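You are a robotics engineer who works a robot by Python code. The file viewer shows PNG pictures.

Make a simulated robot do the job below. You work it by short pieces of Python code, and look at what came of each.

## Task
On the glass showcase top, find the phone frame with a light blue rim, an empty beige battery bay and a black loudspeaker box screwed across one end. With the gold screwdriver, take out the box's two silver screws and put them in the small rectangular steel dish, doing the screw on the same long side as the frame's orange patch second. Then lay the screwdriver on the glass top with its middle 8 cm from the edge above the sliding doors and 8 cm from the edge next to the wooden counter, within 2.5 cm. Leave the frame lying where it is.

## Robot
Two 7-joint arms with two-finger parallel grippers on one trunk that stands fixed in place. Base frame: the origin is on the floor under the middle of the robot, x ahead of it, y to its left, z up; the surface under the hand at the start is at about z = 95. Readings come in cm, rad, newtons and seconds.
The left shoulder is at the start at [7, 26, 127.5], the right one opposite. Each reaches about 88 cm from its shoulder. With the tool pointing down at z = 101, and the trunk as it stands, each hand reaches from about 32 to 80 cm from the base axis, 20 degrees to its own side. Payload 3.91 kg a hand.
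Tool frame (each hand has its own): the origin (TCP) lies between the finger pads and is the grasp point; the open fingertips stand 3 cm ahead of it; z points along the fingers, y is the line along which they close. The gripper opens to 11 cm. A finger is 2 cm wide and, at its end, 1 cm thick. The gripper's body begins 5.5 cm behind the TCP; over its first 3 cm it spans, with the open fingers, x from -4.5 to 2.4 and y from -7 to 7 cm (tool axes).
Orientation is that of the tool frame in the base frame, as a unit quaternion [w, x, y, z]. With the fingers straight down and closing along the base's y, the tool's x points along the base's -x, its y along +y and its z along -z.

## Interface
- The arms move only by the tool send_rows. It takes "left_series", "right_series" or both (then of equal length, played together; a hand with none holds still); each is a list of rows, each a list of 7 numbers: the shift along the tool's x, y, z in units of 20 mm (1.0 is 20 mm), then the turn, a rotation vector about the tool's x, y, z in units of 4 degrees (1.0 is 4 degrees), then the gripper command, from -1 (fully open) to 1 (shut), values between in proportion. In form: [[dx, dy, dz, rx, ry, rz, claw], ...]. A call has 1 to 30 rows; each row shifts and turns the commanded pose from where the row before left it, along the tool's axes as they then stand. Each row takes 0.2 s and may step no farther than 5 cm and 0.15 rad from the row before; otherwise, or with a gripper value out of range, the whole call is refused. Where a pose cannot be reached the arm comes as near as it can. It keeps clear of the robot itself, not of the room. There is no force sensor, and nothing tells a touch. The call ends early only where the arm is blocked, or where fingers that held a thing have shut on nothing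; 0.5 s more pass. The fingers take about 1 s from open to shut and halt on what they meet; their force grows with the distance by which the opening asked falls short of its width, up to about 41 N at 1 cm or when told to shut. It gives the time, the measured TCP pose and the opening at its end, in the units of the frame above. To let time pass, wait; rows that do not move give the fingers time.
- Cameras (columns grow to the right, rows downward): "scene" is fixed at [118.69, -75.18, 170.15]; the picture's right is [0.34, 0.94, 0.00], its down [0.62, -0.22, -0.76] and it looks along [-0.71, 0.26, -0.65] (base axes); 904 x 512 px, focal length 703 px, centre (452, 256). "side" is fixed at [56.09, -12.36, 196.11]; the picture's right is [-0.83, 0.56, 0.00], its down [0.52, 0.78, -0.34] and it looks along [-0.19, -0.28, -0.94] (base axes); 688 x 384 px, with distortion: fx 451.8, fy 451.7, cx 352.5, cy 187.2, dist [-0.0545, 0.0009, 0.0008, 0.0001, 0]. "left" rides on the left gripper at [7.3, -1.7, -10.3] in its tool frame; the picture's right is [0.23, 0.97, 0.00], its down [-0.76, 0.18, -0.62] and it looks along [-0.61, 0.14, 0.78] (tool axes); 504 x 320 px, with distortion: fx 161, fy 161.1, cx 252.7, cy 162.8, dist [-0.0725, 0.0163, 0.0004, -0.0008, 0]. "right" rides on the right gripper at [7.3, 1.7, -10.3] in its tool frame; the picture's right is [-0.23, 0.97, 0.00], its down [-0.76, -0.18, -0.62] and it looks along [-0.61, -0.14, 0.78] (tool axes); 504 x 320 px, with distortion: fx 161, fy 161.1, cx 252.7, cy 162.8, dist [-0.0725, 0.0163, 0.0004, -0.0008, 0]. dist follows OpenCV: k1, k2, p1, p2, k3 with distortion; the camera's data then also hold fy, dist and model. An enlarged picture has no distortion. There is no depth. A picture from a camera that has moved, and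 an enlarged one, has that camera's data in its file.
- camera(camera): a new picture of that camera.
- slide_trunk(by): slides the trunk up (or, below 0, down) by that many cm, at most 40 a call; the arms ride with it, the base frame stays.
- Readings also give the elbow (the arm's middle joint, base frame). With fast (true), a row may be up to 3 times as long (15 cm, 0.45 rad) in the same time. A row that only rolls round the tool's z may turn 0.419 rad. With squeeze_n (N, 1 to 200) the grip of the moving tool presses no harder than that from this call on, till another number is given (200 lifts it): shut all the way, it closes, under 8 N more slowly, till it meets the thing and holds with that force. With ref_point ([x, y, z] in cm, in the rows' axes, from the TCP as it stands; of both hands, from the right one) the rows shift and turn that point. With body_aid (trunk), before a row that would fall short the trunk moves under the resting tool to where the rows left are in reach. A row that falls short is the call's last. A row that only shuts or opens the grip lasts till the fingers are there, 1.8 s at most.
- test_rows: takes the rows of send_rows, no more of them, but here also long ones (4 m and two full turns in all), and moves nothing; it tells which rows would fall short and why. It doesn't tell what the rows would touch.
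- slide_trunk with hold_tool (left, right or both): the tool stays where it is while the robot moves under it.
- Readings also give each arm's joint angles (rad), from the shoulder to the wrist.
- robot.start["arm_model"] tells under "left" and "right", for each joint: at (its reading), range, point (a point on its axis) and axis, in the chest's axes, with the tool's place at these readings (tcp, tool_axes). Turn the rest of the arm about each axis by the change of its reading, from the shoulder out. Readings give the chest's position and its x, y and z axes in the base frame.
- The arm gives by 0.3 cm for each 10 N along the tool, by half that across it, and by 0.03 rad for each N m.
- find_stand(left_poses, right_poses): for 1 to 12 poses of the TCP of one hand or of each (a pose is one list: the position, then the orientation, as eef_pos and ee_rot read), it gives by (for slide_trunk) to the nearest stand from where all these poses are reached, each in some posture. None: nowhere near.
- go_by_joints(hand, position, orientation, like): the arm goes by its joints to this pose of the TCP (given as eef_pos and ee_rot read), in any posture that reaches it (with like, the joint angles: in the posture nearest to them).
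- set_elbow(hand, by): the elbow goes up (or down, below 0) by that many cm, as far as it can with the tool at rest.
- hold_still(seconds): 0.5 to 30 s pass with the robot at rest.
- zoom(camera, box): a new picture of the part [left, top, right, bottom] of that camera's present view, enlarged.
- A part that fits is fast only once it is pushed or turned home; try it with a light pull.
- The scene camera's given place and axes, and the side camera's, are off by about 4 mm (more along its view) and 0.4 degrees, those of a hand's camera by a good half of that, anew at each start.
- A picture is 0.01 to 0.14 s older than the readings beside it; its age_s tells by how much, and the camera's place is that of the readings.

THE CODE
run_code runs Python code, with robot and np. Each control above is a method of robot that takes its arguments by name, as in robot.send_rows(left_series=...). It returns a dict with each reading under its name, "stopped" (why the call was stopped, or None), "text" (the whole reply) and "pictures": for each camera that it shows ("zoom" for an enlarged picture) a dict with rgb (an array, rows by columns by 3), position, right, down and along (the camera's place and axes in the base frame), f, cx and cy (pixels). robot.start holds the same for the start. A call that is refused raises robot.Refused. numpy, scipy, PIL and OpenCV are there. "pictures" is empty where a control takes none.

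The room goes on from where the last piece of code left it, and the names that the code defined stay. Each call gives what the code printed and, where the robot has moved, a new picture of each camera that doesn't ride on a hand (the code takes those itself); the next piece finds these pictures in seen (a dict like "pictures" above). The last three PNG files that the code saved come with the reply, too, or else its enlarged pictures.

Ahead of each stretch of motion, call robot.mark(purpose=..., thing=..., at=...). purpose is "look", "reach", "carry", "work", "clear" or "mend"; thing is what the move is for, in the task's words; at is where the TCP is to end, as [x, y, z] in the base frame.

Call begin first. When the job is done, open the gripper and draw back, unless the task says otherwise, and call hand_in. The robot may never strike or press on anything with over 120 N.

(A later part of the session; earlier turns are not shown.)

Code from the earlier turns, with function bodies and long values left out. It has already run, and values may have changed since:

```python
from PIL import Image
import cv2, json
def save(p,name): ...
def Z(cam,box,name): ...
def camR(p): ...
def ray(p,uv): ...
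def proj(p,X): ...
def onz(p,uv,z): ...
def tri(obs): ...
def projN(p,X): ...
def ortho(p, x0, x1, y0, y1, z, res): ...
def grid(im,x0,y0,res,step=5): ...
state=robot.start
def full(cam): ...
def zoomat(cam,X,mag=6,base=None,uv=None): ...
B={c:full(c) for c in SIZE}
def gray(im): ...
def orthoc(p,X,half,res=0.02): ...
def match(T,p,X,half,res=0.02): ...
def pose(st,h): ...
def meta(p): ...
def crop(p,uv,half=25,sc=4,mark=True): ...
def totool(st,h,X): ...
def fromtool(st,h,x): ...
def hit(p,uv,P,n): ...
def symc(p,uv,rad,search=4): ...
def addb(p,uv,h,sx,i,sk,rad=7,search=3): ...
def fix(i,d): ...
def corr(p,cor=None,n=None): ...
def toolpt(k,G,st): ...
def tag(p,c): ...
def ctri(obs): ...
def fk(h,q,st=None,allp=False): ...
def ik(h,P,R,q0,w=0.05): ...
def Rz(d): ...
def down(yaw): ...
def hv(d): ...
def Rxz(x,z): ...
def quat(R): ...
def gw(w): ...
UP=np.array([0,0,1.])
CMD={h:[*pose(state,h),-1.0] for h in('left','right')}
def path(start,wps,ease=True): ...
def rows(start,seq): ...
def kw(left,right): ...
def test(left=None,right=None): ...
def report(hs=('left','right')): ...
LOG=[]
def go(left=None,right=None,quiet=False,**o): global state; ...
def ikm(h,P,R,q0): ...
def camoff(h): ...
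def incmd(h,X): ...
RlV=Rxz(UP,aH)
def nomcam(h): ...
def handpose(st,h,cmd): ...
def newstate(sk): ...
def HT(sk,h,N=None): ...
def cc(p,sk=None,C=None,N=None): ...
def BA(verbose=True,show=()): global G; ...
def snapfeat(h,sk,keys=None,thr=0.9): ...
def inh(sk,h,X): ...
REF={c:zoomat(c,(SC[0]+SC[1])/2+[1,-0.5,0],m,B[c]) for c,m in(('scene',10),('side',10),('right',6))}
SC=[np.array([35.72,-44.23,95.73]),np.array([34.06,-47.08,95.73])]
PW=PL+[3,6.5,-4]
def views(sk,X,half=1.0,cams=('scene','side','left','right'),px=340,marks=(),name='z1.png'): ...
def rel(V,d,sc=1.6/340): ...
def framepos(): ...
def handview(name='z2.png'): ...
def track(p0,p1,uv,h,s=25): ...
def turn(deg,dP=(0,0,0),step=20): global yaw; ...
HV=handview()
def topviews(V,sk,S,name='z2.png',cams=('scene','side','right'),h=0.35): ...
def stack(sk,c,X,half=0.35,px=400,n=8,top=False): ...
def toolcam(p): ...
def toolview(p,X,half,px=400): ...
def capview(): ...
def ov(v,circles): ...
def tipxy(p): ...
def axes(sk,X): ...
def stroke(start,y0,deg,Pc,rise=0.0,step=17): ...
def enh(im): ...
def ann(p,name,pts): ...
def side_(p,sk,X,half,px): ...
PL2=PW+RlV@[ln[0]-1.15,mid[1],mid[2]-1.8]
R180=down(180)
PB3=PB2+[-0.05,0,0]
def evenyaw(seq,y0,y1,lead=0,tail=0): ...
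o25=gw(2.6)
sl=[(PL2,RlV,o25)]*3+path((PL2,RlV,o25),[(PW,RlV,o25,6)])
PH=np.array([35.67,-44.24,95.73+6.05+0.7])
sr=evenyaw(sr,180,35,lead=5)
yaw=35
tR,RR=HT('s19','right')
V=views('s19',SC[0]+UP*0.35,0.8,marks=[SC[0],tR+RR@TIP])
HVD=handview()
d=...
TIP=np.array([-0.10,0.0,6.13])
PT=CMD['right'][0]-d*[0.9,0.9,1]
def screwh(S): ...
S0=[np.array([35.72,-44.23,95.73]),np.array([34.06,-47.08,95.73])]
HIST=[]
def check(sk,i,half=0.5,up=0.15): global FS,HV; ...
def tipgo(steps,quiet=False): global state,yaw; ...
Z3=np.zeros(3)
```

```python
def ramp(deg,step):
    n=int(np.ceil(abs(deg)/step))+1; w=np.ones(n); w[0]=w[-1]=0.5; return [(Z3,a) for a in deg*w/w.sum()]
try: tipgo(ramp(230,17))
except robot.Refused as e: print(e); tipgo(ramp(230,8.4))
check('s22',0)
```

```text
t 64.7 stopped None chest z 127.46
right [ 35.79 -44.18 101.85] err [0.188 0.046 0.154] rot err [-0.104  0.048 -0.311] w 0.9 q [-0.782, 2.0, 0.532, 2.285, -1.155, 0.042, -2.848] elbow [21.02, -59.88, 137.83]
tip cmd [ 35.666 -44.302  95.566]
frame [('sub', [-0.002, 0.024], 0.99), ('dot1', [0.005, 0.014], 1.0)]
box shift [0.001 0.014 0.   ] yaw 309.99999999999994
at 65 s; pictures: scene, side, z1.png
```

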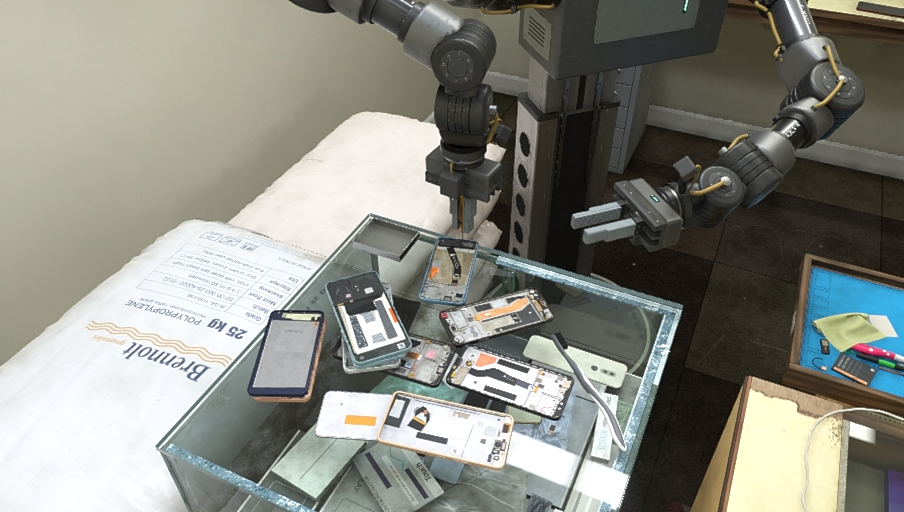

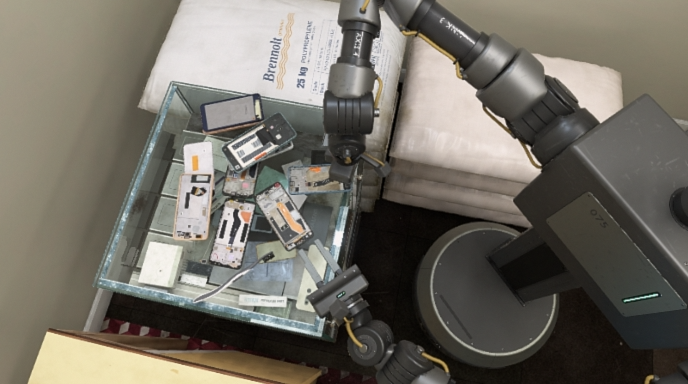

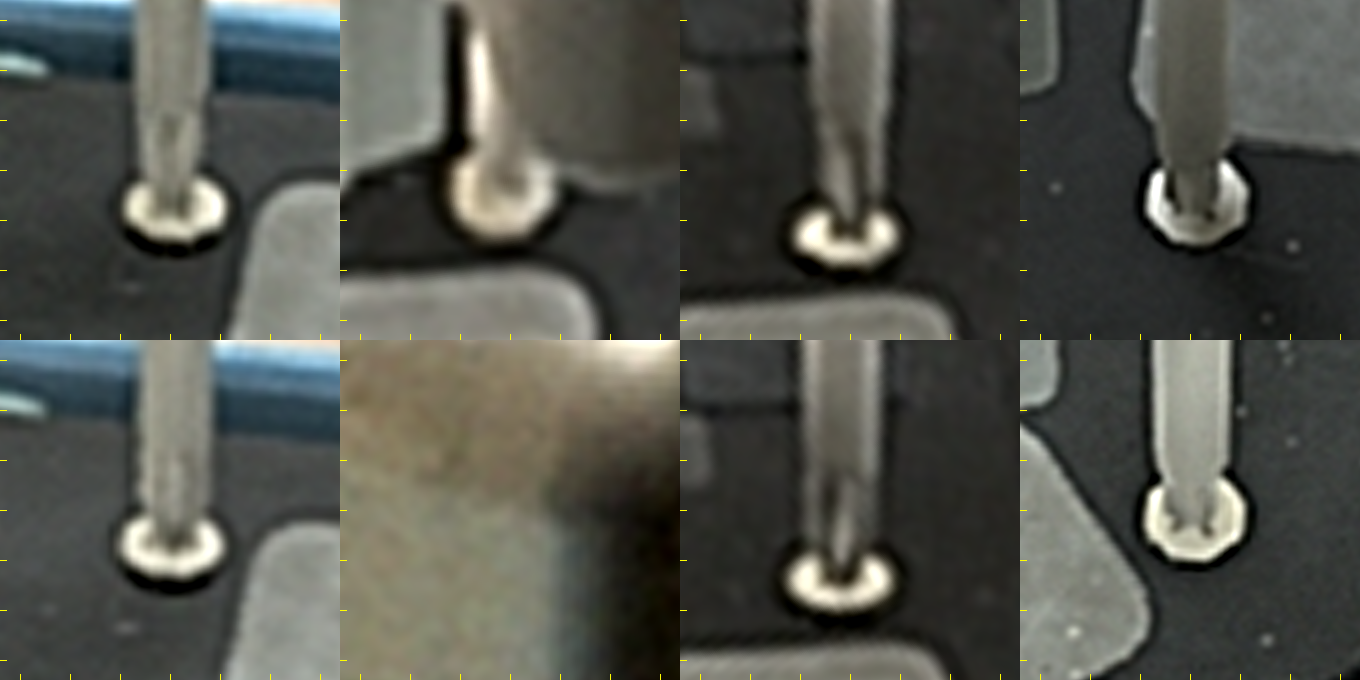

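```python
def rewind(deg=273,lift=0.6):
    return [(UP*lift*0.3,-2),(UP*lift*0.45,-1),(UP*lift*0.25,0)]+ramp(-(deg-3),22.6)
tipgo(rewind()); newstate('s23'); framepos(); p,FS=screwh(None); print(FS,yaw)
V=views('s23',S0[0]+FS+UP*0.25,0.8)
from scipy import ndimage as ndi
def blob(v,c0=None,rad=60):
    g=cv2.GaussianBlur(v['rgb'].astype(np.float32)[...,:2].mean(2),(0,0),1.5); yy,xx=np.mgrid[:g.shape[0],:g.shape[1]]
    e=abs(v['along'][2]); R=0.155/(1.6/340); k=np.mgrid[-50:51,-50:51]; rr=np.sqrt((k[1]/R)**2+(k[0]/(R*e))**2)
    T=((rr<0.97)&(rr>0.6)).astype(np.float32); O=((rr>1.08)&(rr<1.35)).astype(np.float32)
    hide=(k[0]<0)&(np.abs(k[1])<24); T[hide]=0;O[hide]=0
    m=cv2.filter2D(g,-1,T/T.sum()-O/O.sum()); m[(xx-c0[0])**2+(yy-c0[1])**2>rad**2]=-99
    m=cv2.GaussianBlur(m,(0,0),1); r,c=np.unravel_index(np.argmax(m),m.shape); return np.array([c,r]),float(m[r,c])
for c in V: print(c,blob(V[c],proj(V[c],S0[0]+FS)))
```

```text
t 68.4 stopped None chest z 127.46
right [ 35.55 -44.26 102.19] err [-0.036  0.102 -0.106] rot err [-0.254  0.036 -0.275] w 0.9 q [-0.782, 1.981, 0.569, 2.297, -1.194, 0.045, 1.925] elbow [20.51, -60.19, 137.31]
tip cmd [ 35.666 -44.302  96.166]
frame [('sub', [-0.002, 0.024], 0.99), ('dot1', [0.005, 0.014], 1.0)]
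[0.009 0.01  0.   ] 36.99999999999994
scene (array([172, 204]), 59.971534729003906)
side (array([167, 185]), 54.01963424682617)
left (array([165, 212]), 73.9326400756836)
right (array([177, 191]), 75.67512512207031)
at 68 s; pictures: scene, side, z1.png
```

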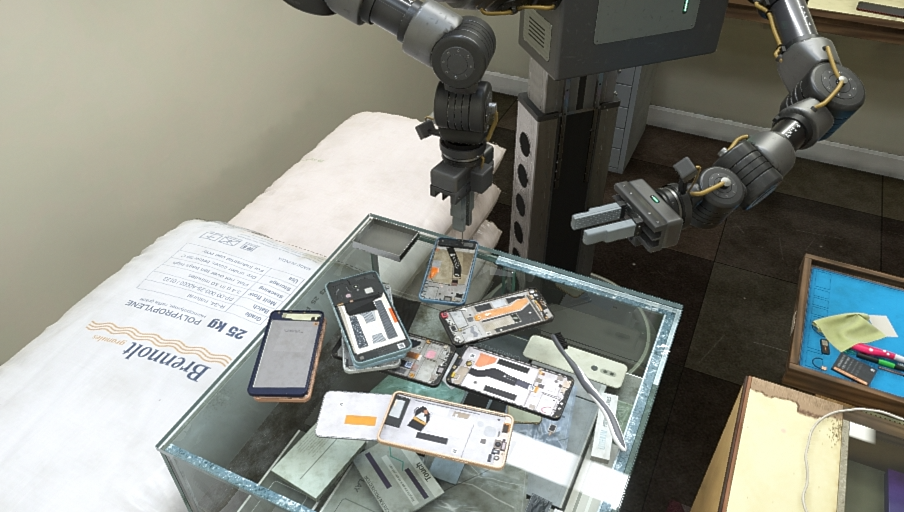

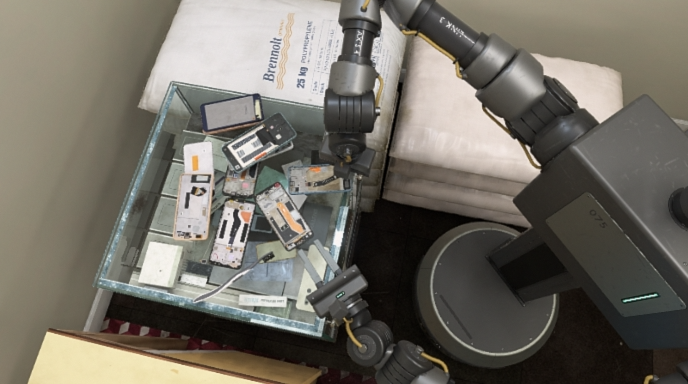

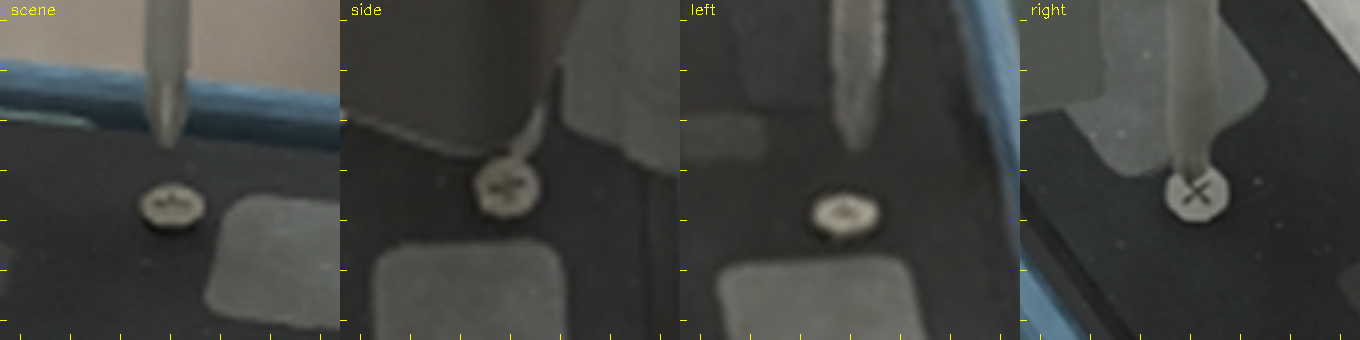

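```python
TT={c:(gray(V[c]['rgb'])[v-60:v+9,u-32:u+33].copy()) for c,(u,v) in (('scene',(167,146)),('left',(177,149)))}
def findtip(v,c):
    g=v['rgb'][...,0].astype(np.float32); g=cv2.GaussianBlur(g,(0,0),1.5); g=np.minimum(g,115)
    m=cv2.matchTemplate(g,TTr[c],cv2.TM_CCOEFF_NORMED); r,cc_=np.unravel_index(np.argmax(m),m.shape); return np.array([cc_+32,r+45]),float(m[r,cc_])
TTr={c:np.minimum(cv2.GaussianBlur(V[c]['rgb'][...,0].astype(np.float32),(0,0),1.5),115)[v-45:v+12,u-32:u+33].copy() for c,(u,v) in (('scene',(167,146)),('left',(177,149)))}
def auto(V,S):
    dd={}
    for c in ('scene','left'):
        t_,s=findtip(V[c],c); b_,sb=blob(V[c],proj(V[c],S),45); dd[c]=(t_,b_); print(c,'tip',t_,round(s,2),'screw',b_,round(sb))
    print('rise',(proj(V['scene'],S*[1,1,0]+UP*95.73)[1]-dd['scene'][1][1])*1.6/340/0.766)
    return rel(V,dd)
d=auto(V,S0[0]+FS)
def seat(d,press=0.25):
    lat=-d*[1,1,0]; dz=d[2]+press
    return [(lat*0.7-UP*dz*0.1,0),(lat*0.3-UP*dz*0.3,0),(-UP*dz*0.35,0),(-UP*dz*0.25,0)]
def drive(deg=273): return [(Z3,4),(Z3,8)]+ramp(deg-12,17)[0:]
N=24
def cycle(i,d,rise):
    global N,V,FS
    tipgo(seat(d)+drive()); N+=1; check('s%d'%N,i,up=0.15)
    tipgo(rewind()); N+=1; sk='s%d'%N; newstate(sk); framepos(); p,FS=screwh(None)
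    V=views(sk,S0[i]+FS+UP*(0.25+rise),0.8,name='z2.png'); return auto(V,S0[i]+FS+UP*rise)
d=cycle(0,d,0.04)
```

```text
scene tip [167 146] 1.0 screw [172 204] 60
left tip [177 149] 1.0 screw [165 212] 74
rise 0.04136716151584187
rel [-0.067 -0.003  0.315] res [-0.003 -0.008 -0.004  0.008]
t 73.3 stopped None chest z 127.56
right [ 35.6  -44.11 101.85] err [-0.069  0.113  0.119] rot err [ 0.055 -0.152 -0.055] w 0.9 q [-0.778, 1.995, 0.531, 2.29, -1.155, 0.035, -2.848] elbow [20.58, -60.13, 137.77]
tip cmd [ 35.733 -44.299  95.601]
frame [('sub', [0.053, 0.05], 0.98), ('dot1', [0.052, 0.023], 1.0)]
box shift [0.063 0.041 0.   ] yaw 309.99999999999994
t 77.0 stopped None chest z 127.58
right [ 35.67 -44.37 102.26] err [ 0.017 -0.011 -0.071] rot err [ 0.     0.    -0.021] w 0.9 q [-0.771, 1.984, 0.548, 2.29, -1.182, 0.049, 1.911] elbow [20.58, -59.9, 137.31]
tip cmd [ 35.733 -44.299  96.201]
frame [('sub', [0.055, 0.049], 0.99), ('dot1', [0.055, 0.021], 1.0)]
scene tip [143 160] 0.88 screw [174 206] 71
left tip [164 142] 0.93 screw [171 216] 74
rise 0.06905958748616182
rel [-0.054 -0.141  0.303] res [-0.005 -0.016 -0.009  0.015]
at 77 s; pictures: scene, side, z1.png, z2.png
```

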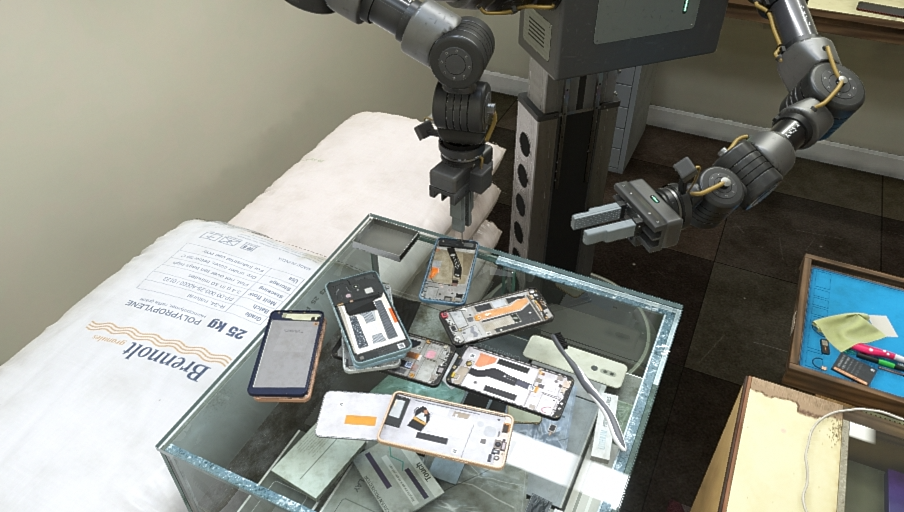

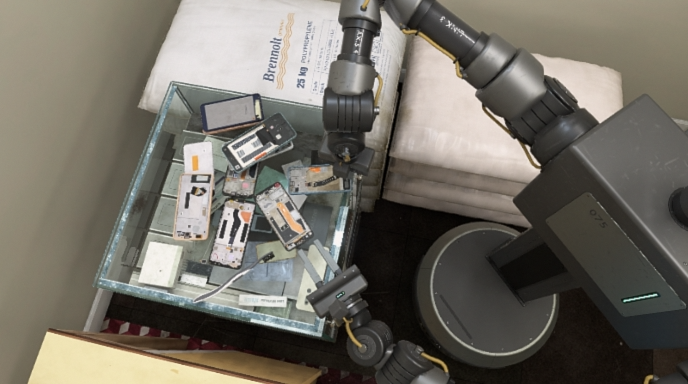

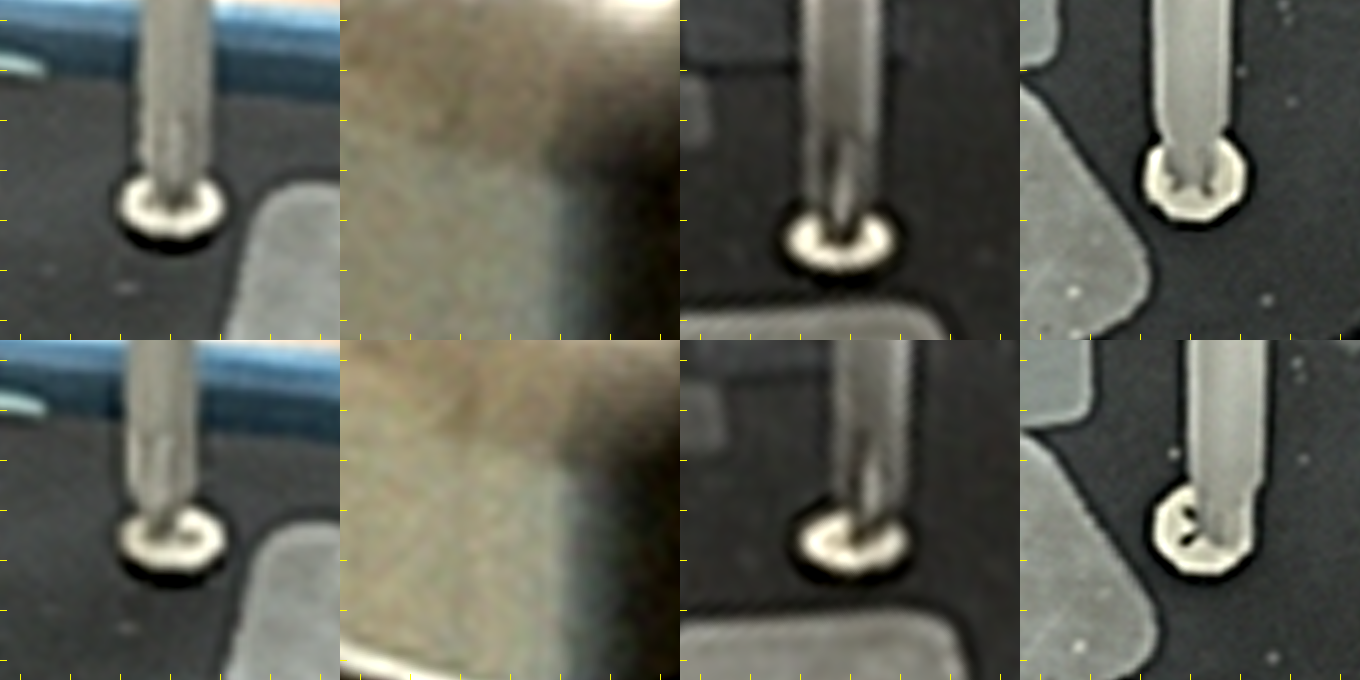

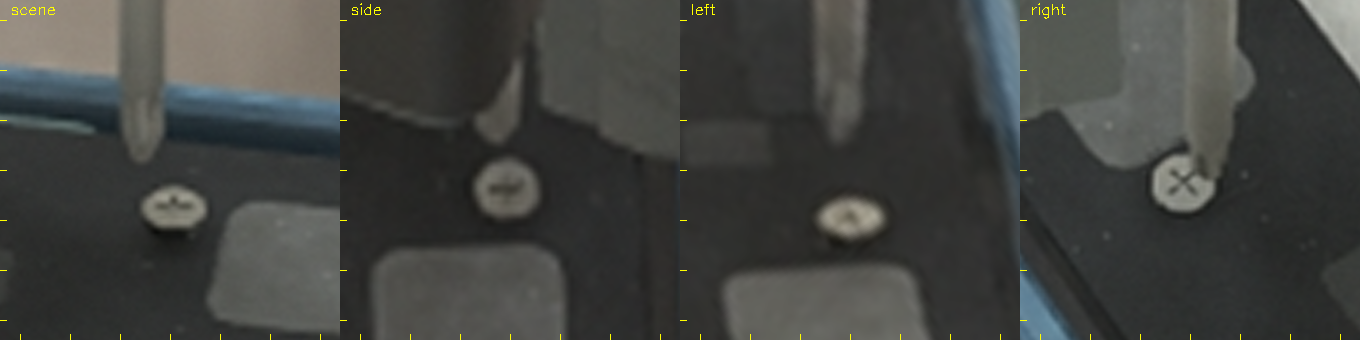

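```python
def shaftoff(v,c,S):
    b_,sb=blob(v,proj(v,S),45); g=cv2.GaussianBlur(v['rgb'][...,0].astype(np.float32),(0,0),1.5)
    row=g[b_[1]-46:b_[1]-28].mean(0); gr=np.gradient(row); xs=np.arange(b_[0]-40,b_[0]+41)
    sc=np.array([max(gr[x-w]-gr[x+w] for w in range(19,26)) for x in xs]); return xs[np.argmax(ndi.gaussian_filter1d(sc,1.5))]-b_[0],sb
def seated(i,rise,name='z3.png'):
    global N,FS
    N+=1; sk='s%d'%N; newstate(sk); p,FS=screwh(None); S=S0[i]+FS+UP*rise
    W=views(sk,S+UP*0.25,0.8,name=name); o=[shaftoff(W[c],c,S) for c in('scene','left')]
    e=np.linalg.solve([W[c]['right'][:2] for c in('scene','left')],np.array([k[0] for k in o])*1.6/340); print('seat offset',e,o); return e
def cycle(i,d,rise):
    global N,V,FS
    tipgo(seat(d*[0.85,0.85,1]),quiet=True); e=seated(i,rise)
    if np.linalg.norm(e)>0.068: print('NOT SEATED'); return None
    tipgo(drive(),quiet=True); N+=1; check('s%d'%N,i,up=0.15)
    tipgo(rewind(),quiet=True); N+=1; sk='s%d'%N; newstate(sk); p,FS=screwh(None); rise+=0.025
    V=views(sk,S0[i]+FS+UP*(0.25+rise),0.8,name='z2.png'); return auto(V,S0[i]+FS+UP*rise)
d=cycle(0,d,0.06)
```

```text
seat offset [ 0.003 -0.011] [(np.int64(-2), 51.191734313964844), (np.int64(-2), 59.79615020751953)]
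frame [('sub', [0.108, 0.156], 0.99), ('dot1', [0.091, 0.081], 0.99)]
box shift [0.121 0.159 0.   ] yaw 309.99999999999994
scene tip [147 165] 0.87 screw [173 213] 70
left tip [161 150] 0.95 screw [172 222] 65
rise 0.07107672571710216
rel [-0.024 -0.124  0.321] res [-0.002 -0.007 -0.004  0.006]
at 86 s; pictures: scene, side, z3.png, z1.png, z2.png
```

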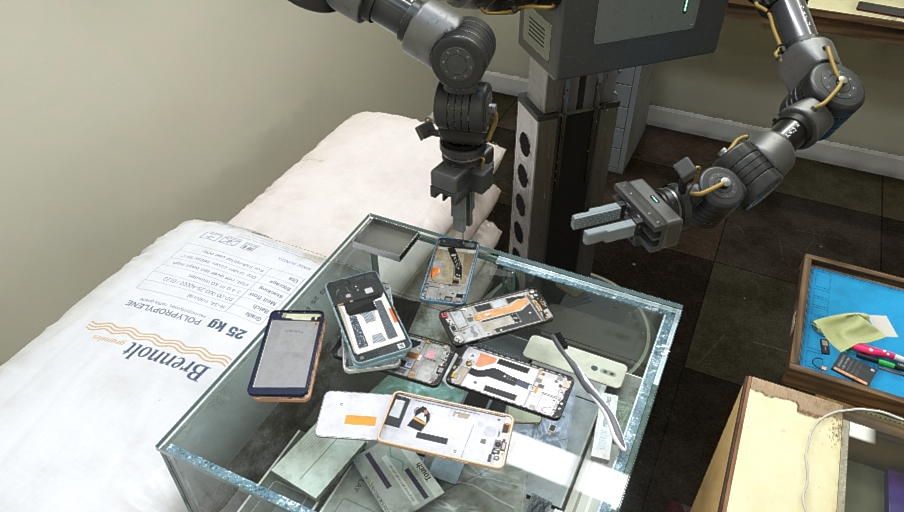

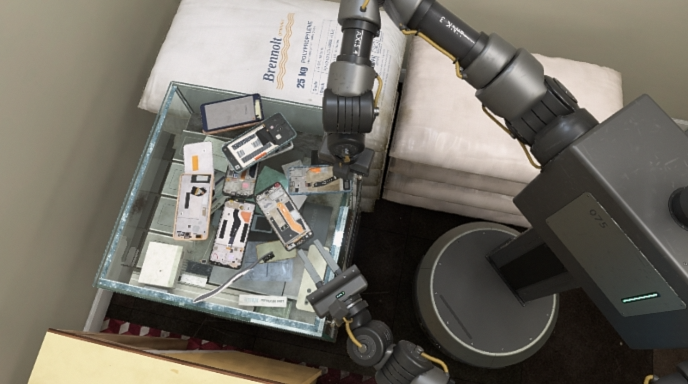

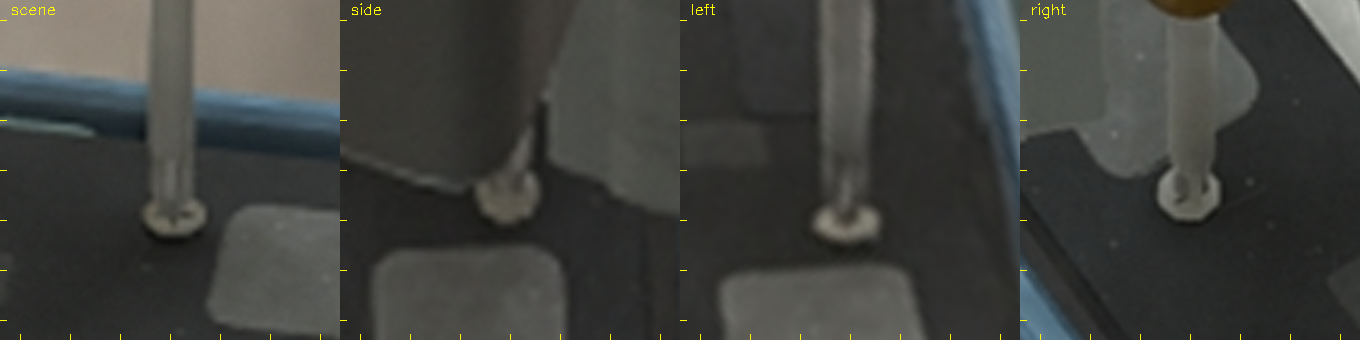

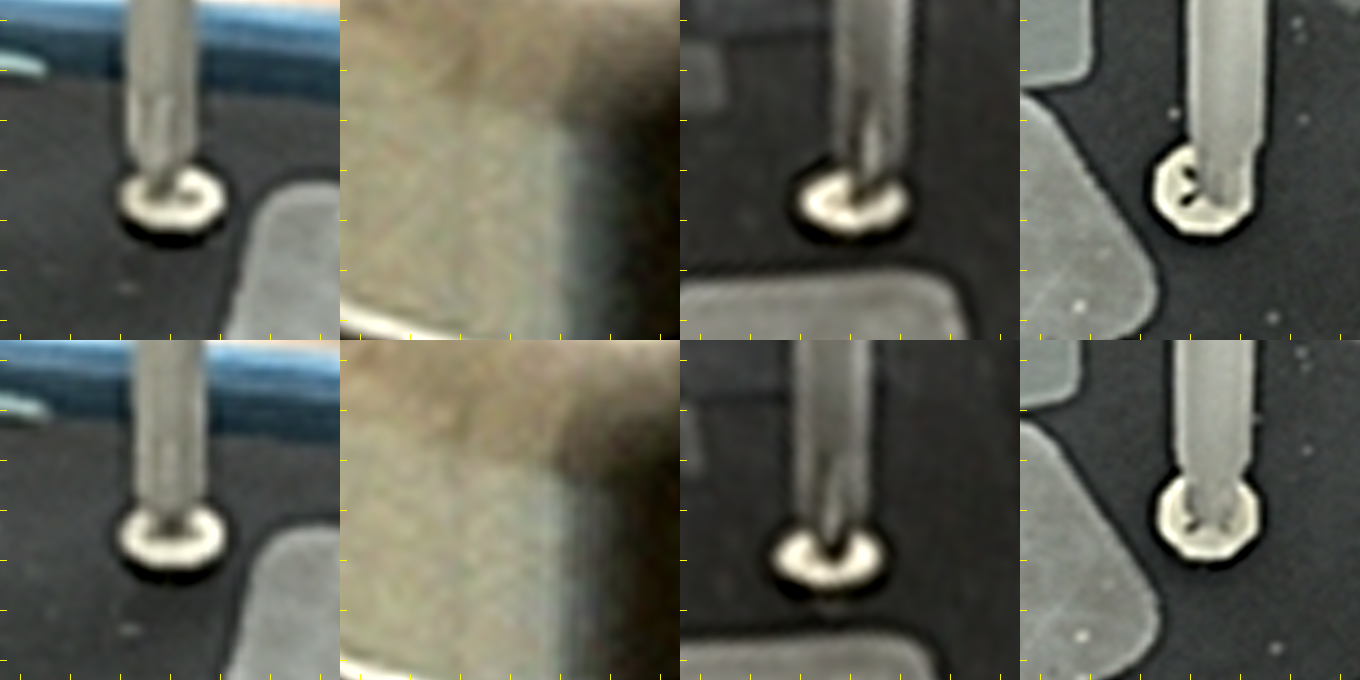

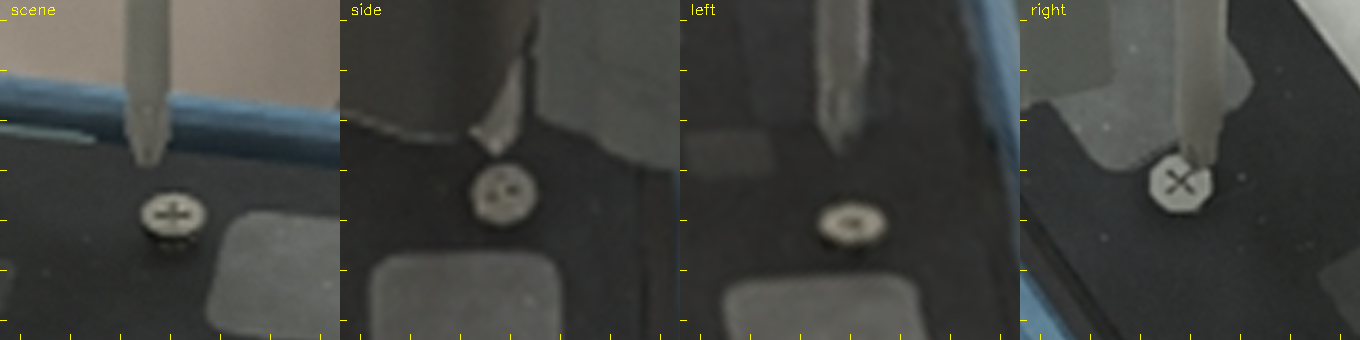

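```python
TIP=np.array([-0.025,0.015,6.13])
def screwh(S):
    p=zoomat('scene',(SC[0]+SC[1])/2+[1,-0.5,0],10,B['scene']); A=[];Bq=[]
    for X,h in (([36.0,-45.0,95.68],0.3),([36.9,-43.0,95.68],0.4),([35.0,-47.0,95.68],0.35)):
        X=np.array(X); T=orthoc(cc(REF['scene']),X,h,0.01); _,s,Xm=match(T,cc(p),X+FS*[1,1,0],h+0.3,0.01)
        if s>0.7: A.append(X[:2]);Bq.append(Xm[:2])
    A=np.array(A);Bq=np.array(Bq); a=A-A.mean(0); b=Bq-Bq.mean(0); th=np.arctan2((a[:,0]*b[:,1]-a[:,1]*b[:,0]).sum(),(a*b).sum()) if len(A)>1 else 0
    S=S0[CUR][:2]; n=Bq.mean(0)+Rz(np.degrees(th))[:2,:2]@(S-A.mean(0))
    return p,np.array([*(n-S),0])
CUR=0
def look(i,rise,name):
    global N,FS
    N+=1; sk='s%d'%N; newstate(sk); p,FS=screwh(None); S=S0[i]+FS+UP*rise
    W=views(sk,S+UP*0.25,0.8,name=name); b_,sb=blob(W['scene'],proj(W['scene'],S),22)
    r=(proj(W['scene'],S0[i]+FS)[1]-b_[1])*1.6/340/0.766-0.015
    return W,r,sb
def cycle(i,d,rise):
    global V
    tipgo(seat(d*[0.85,0.85,1]),quiet=True); e=seated(i,rise)
    if np.linalg.norm(e)>0.068: print('NOT SEATED'); return None,rise
    tipgo(drive(),quiet=True); W,r,sb=look(i,rise+0.027,'z1.png'); print('after stroke: rise',round(r,3),'shift',FS)
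    rw=rewind(); tipgo(rw[:3],quiet=True); V,r2,sb=look(i,r,'z2.png'); print('after lift',round(r2,3),round(sb))
    if sb<40 or abs(r2-r)>0.05: print('SCREW LEFT ITS PLACE'); return None,r
    tipgo(rw[3:],quiet=True); V,r3,sb=look(i,r2,'z2.png')
    return auto(V,S0[i]+FS+UP*r3),r3
rise=0.08
for k in range(2):
    d,rise=cycle(0,d,rise)
    if d is None: break
report(['right']); framepos()
```

```text
seat offset [-0.003  0.051] [(np.int64(10), 46.79347229003906), (np.int64(7), 50.39515686035156)]
after stroke: rise 0.072 shift [0.055 0.225 0.   ]
after lift 0.086 82
scene tip [179 160] 0.94 screw [172 208] 62
left tip [193 149] 0.94 screw [193 210] 68
rise 0.10327130377366482
rel [0.027 0.018 0.337] res [-0.007 -0.021 -0.011  0.019]
seat offset [ 0.    -0.015] [(np.int64(-3), 48.92612075805664), (np.int64(-2), 57.14474868774414)]
after stroke: rise 0.099 shift [0.022 0.173 0.   ]
after lift 0.107 85
scene tip [179 163] 0.93 screw [171 208] 68
left tip [164 151] 0.97 screw [172 213] 78
rise 0.12388684407608619
rel [0.067 0.008 0.352] res [-0.007 -0.021 -0.011  0.019]
t 104.7 stopped None chest z 127.59
right [ 35.82 -44.23 102.31] err [ 0.124 -0.081 -0.11 ] rot err [ 0.073 -0.217 -0.166] w 0.9 q [-0.759, 2.0, 0.527, 2.293, -1.159, 0.051, 1.923] elbow [20.79, -60.08, 138.22]
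frame [('sub', [0.013, 0.155], 0.99), ('dot1', [0.018, 0.133], 1.0)]
at 105 s; pictures: scene, side, z3.png, z1.png, z2.png
```

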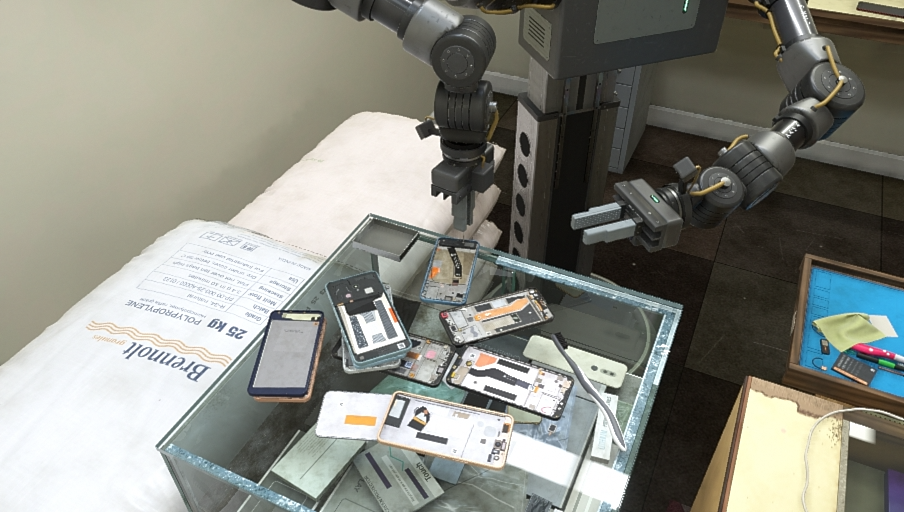

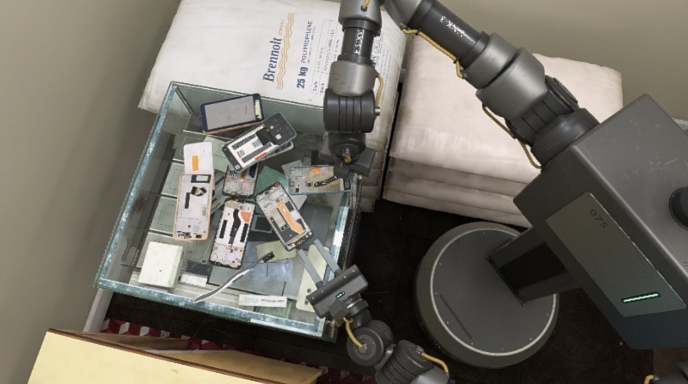

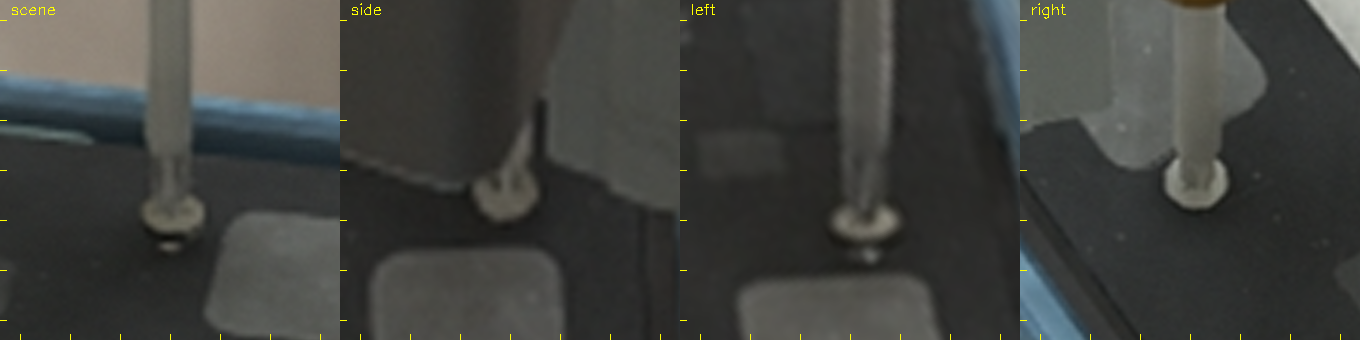

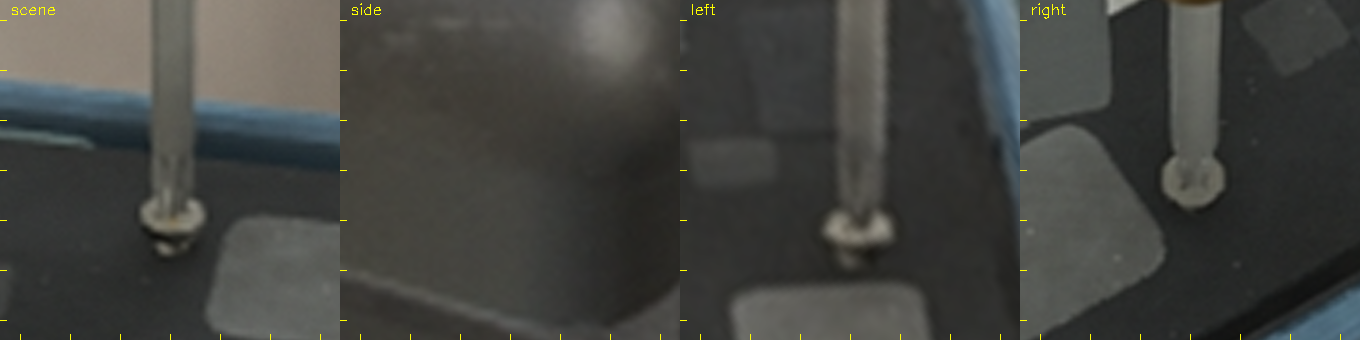

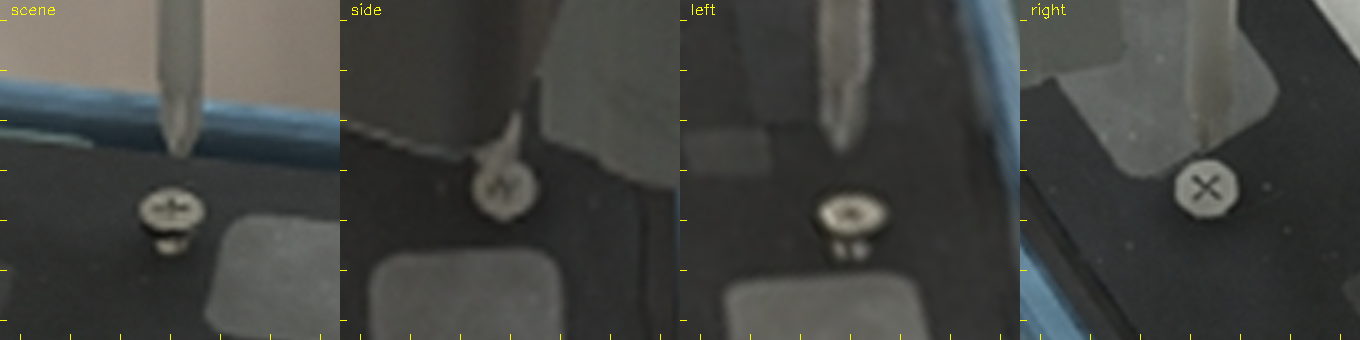

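```python
def auto(V,S):
    dd={}
    for c in ('scene','left'):
        t_,s=findtip(V[c],c); b_,sb=blob(V[c],proj(V[c],S),45); dd[c]=((t_[0],t_[1] if c=='left' else None),b_); print(c,'tip',t_,round(s,2),'screw',b_,round(sb),end=' | ')
        if s<0.75: print('weak'); return None
    d=rel(V,dd)
    return d if np.linalg.norm(d[:2])<0.25 and 0.15<d[2]<0.55 else None
d=auto(V,S0[0]+FS+UP*rise); NS=5
for k in range(2):
    d,rise=cycle(0,d,rise); NS+=1
    if d is None: break
report(['right']); framepos(); print(NS)
```

```text
scene tip [179 163] 0.93 screw [171 208] 68 | left tip [164 151] 0.97 screw [172 213] 78 | rel [0.06  0.018 0.377] res [ 0. -0. -0.]
seat offset [-0.02   0.068] [(np.int64(12), 45.274696350097656), (np.int64(12), 48.37179946899414)]
NOT SEATED
t 105.7 stopped None chest z 127.62
right [ 35.66 -44.09 101.95] err [0.015 0.074 0.157] rot err [-0.036 -0.254 -0.021] w 0.9 q [-0.771, 1.998, 0.524, 2.292, -1.15, 0.037, 1.916] elbow [20.78, -59.67, 137.78]
frame [('sub', [0.016, 0.154], 0.99), ('dot1', [0.02, 0.132], 1.0)]
6
at 106 s; pictures: scene, side, z3.png
```

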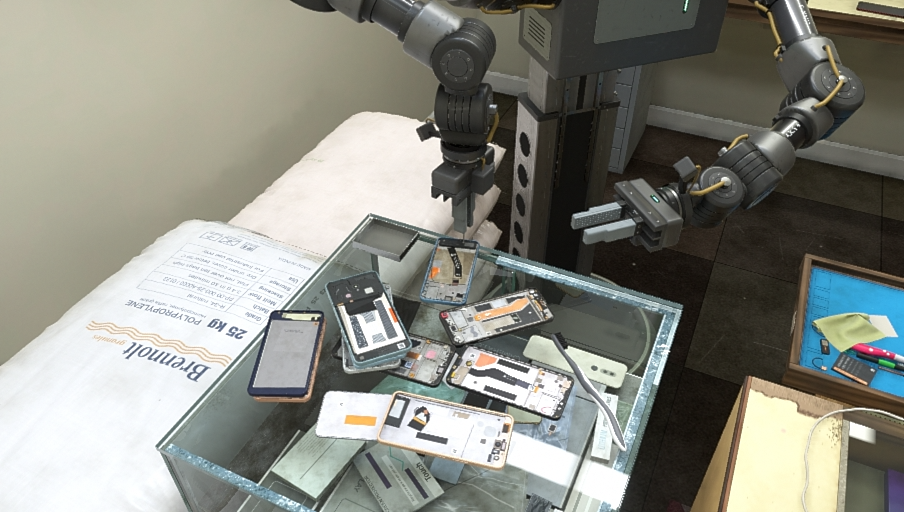

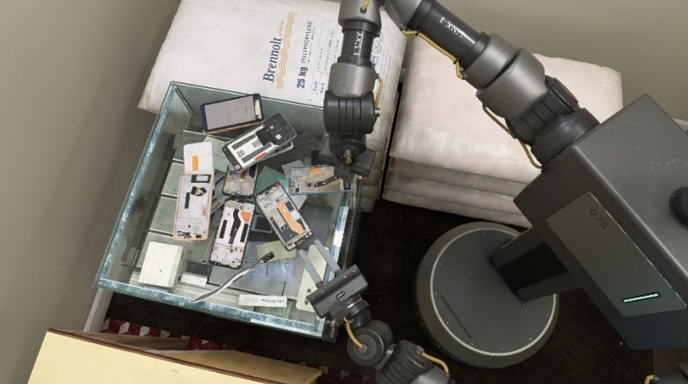

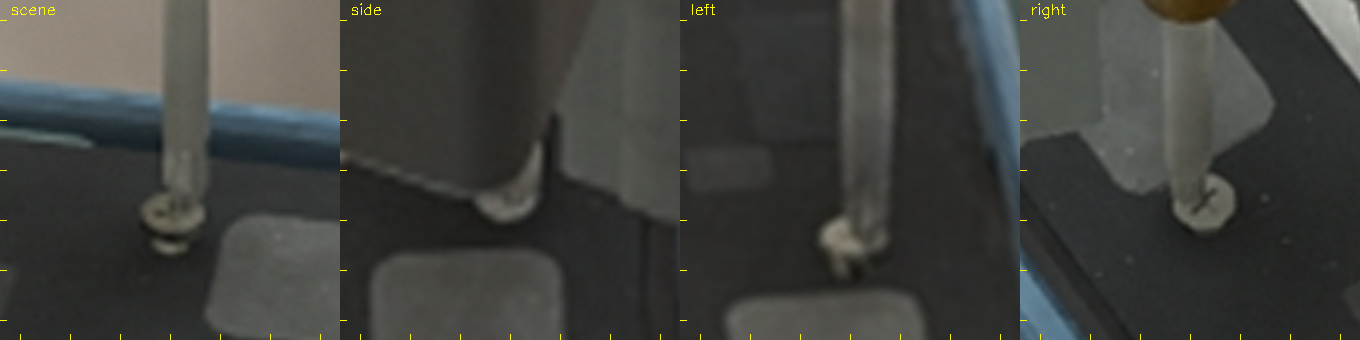

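```python
def finish(i,e,rise):
    global V
    dr=drive(); e3=np.array([*e,0]); dr[0]=(-e3*0.4,dr[0][1]); dr[1]=(-e3*0.3,dr[1][1])
    tipgo(dr,quiet=True); W,r,sb=look(i,rise+0.022,'z1.png'); print('after stroke: rise',round(r,3),'shift',FS)
    rw=rewind(); tipgo(rw[:3],quiet=True); V,r2,sb=look(i,r,'z2.png'); print('after lift',round(r2,3),round(sb))
    if sb<40 or abs(r2-r)>0.05: print('SCREW LEFT ITS PLACE'); return None,r
    tipgo(rw[3:],quiet=True); V,r3,sb=look(i,r2,'z2.png'); print('rise',round(r3,3))
    return auto(V,S0[i]+FS+UP*r3),r3
def cycle(i,d,rise):
    tipgo(seat(d*[0.85,0.85,1],0.22),quiet=True); e=seated(i,rise)
    if np.linalg.norm(e)>0.075: print('NOT SEATED'); return None,rise
    return finish(i,e,rise)
d,rise=finish(0,[-0.02,0.068],rise); report(['right']); framepos()
```

```text
after stroke: rise 0.102 shift [-0.066  0.154  0.   ]
after lift 0.141 81
rise 0.143
scene tip [176 178] 0.86 screw [172 208] 60 | left tip [176 191] 0.96 screw [188 226] 69 | rel [ 0.067 -0.005  0.217] res [ 0. -0. -0.]
t 114.0 stopped None chest z 127.53
right [ 35.78 -44.11 102.2 ] err [ 0.121  0.102 -0.193] rot err [ 0.181 -0.181 -0.637] w 0.9 q [-0.757, 2.0, 0.518, 2.293, -1.155, 0.047, 1.927] elbow [20.57, -59.91, 137.98]
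frame [('sub', [-0.053, 0.12], 0.99), ('dot1', [-0.036, 0.137], 1.0)]
at 114 s; pictures: scene, side, z1.png, z2.png
```

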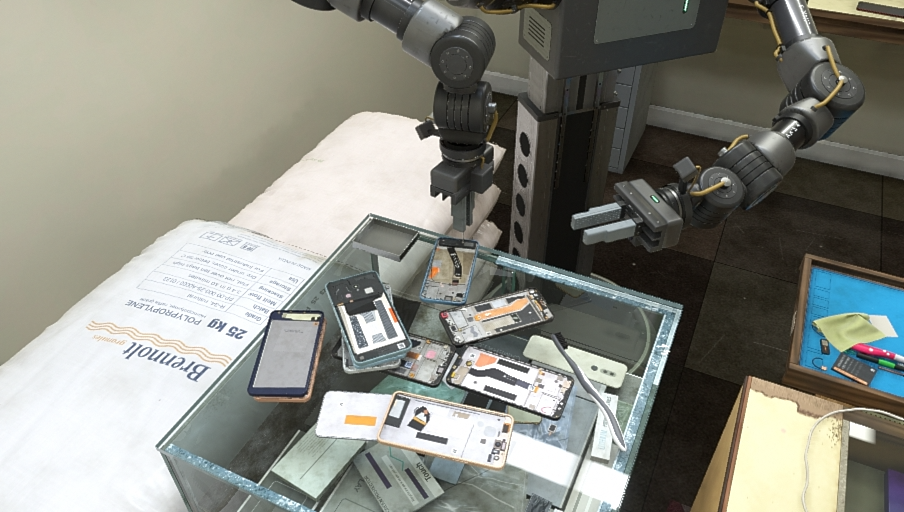

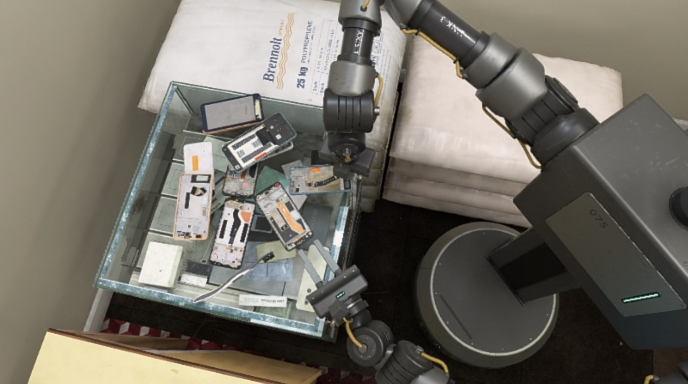

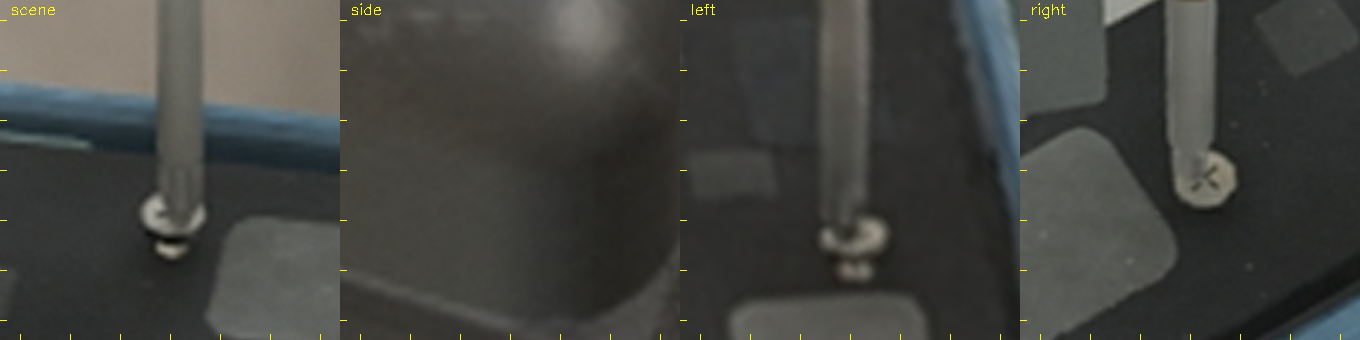

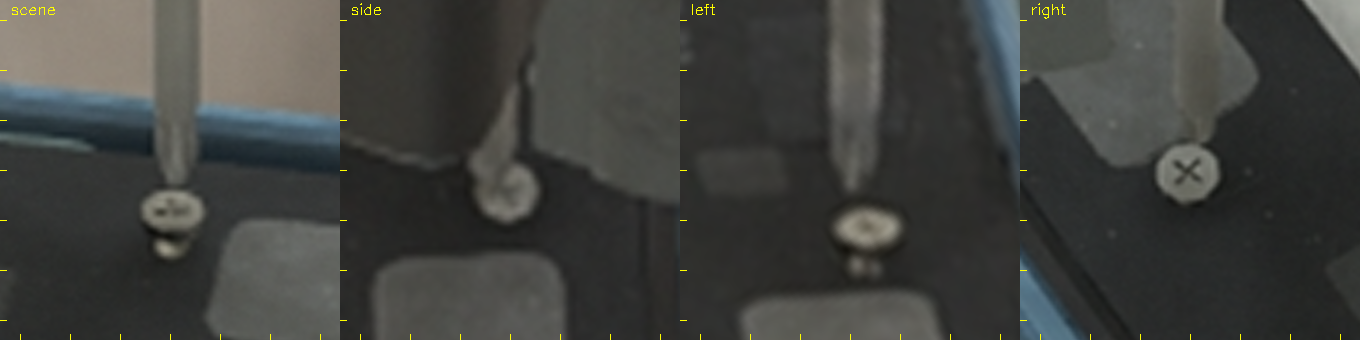

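```python
def finish(i,e,rise):
    global V
    dr=drive(); e3=np.array([*e,0]); dr[0]=(-e3*0.4,dr[0][1]); dr[1]=(-e3*0.3,dr[1][1])
    tipgo(dr,quiet=True); W,r,sb=look(i,rise+0.022,'z1.png'); print('after stroke: rise',round(r,3),'shift',FS)
    rw=rewind(); tipgo(rw[:3],quiet=True); V,r2,sb=look(i,rise+0.022,'z2.png'); print('after lift',round(r2,3),round(sb))
    if sb<45 or abs(r2-rise-0.022)>0.05: print('SCREW LEFT ITS PLACE'); return None,r
    tipgo(rw[3:],quiet=True); V,r3,sb=look(i,r2,'z2.png'); print('rise',round(r3,3))
    return auto(V,S0[i]+FS+UP*r3),r3
for k in range(2):
    r0=rise; d,rise=cycle(0,d,rise); NS+=1
    if d is None or rise-r0<0.008: break
report(['right']); framepos(); print(NS)
```

```text
seat offset [ 0.006 -0.007] [(np.int64(-1), 49.10966873168945), (np.int64(-2), 69.862548828125)]
after stroke: rise 0.118 shift [-0.08   0.102  0.   ]
after lift 0.124 81
rise 0.127
scene tip [177 160] 0.84 screw [172 208] 65 | left tip [170 155] 0.92 screw [171 224] 70 | rel [0.019 0.018 0.4  ] res [ 0. -0. -0.]
t 123.2 stopped None chest z 127.46
right [ 35.72 -44.26 102.5 ] err [ 0.122 -0.058 -0.056] rot err [ 0.109  0.036 -0.529] w 0.9 q [-0.754, 1.99, 0.532, 2.295, -1.171, 0.056, 1.925] elbow [20.64, -59.91, 138.05]
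frame [('sub', [-0.073, 0.121], 0.99), ('dot1', [-0.051, 0.15], 0.99)]
7
at 123 s; pictures: scene, side, z3.png, z1.png, z2.png
```

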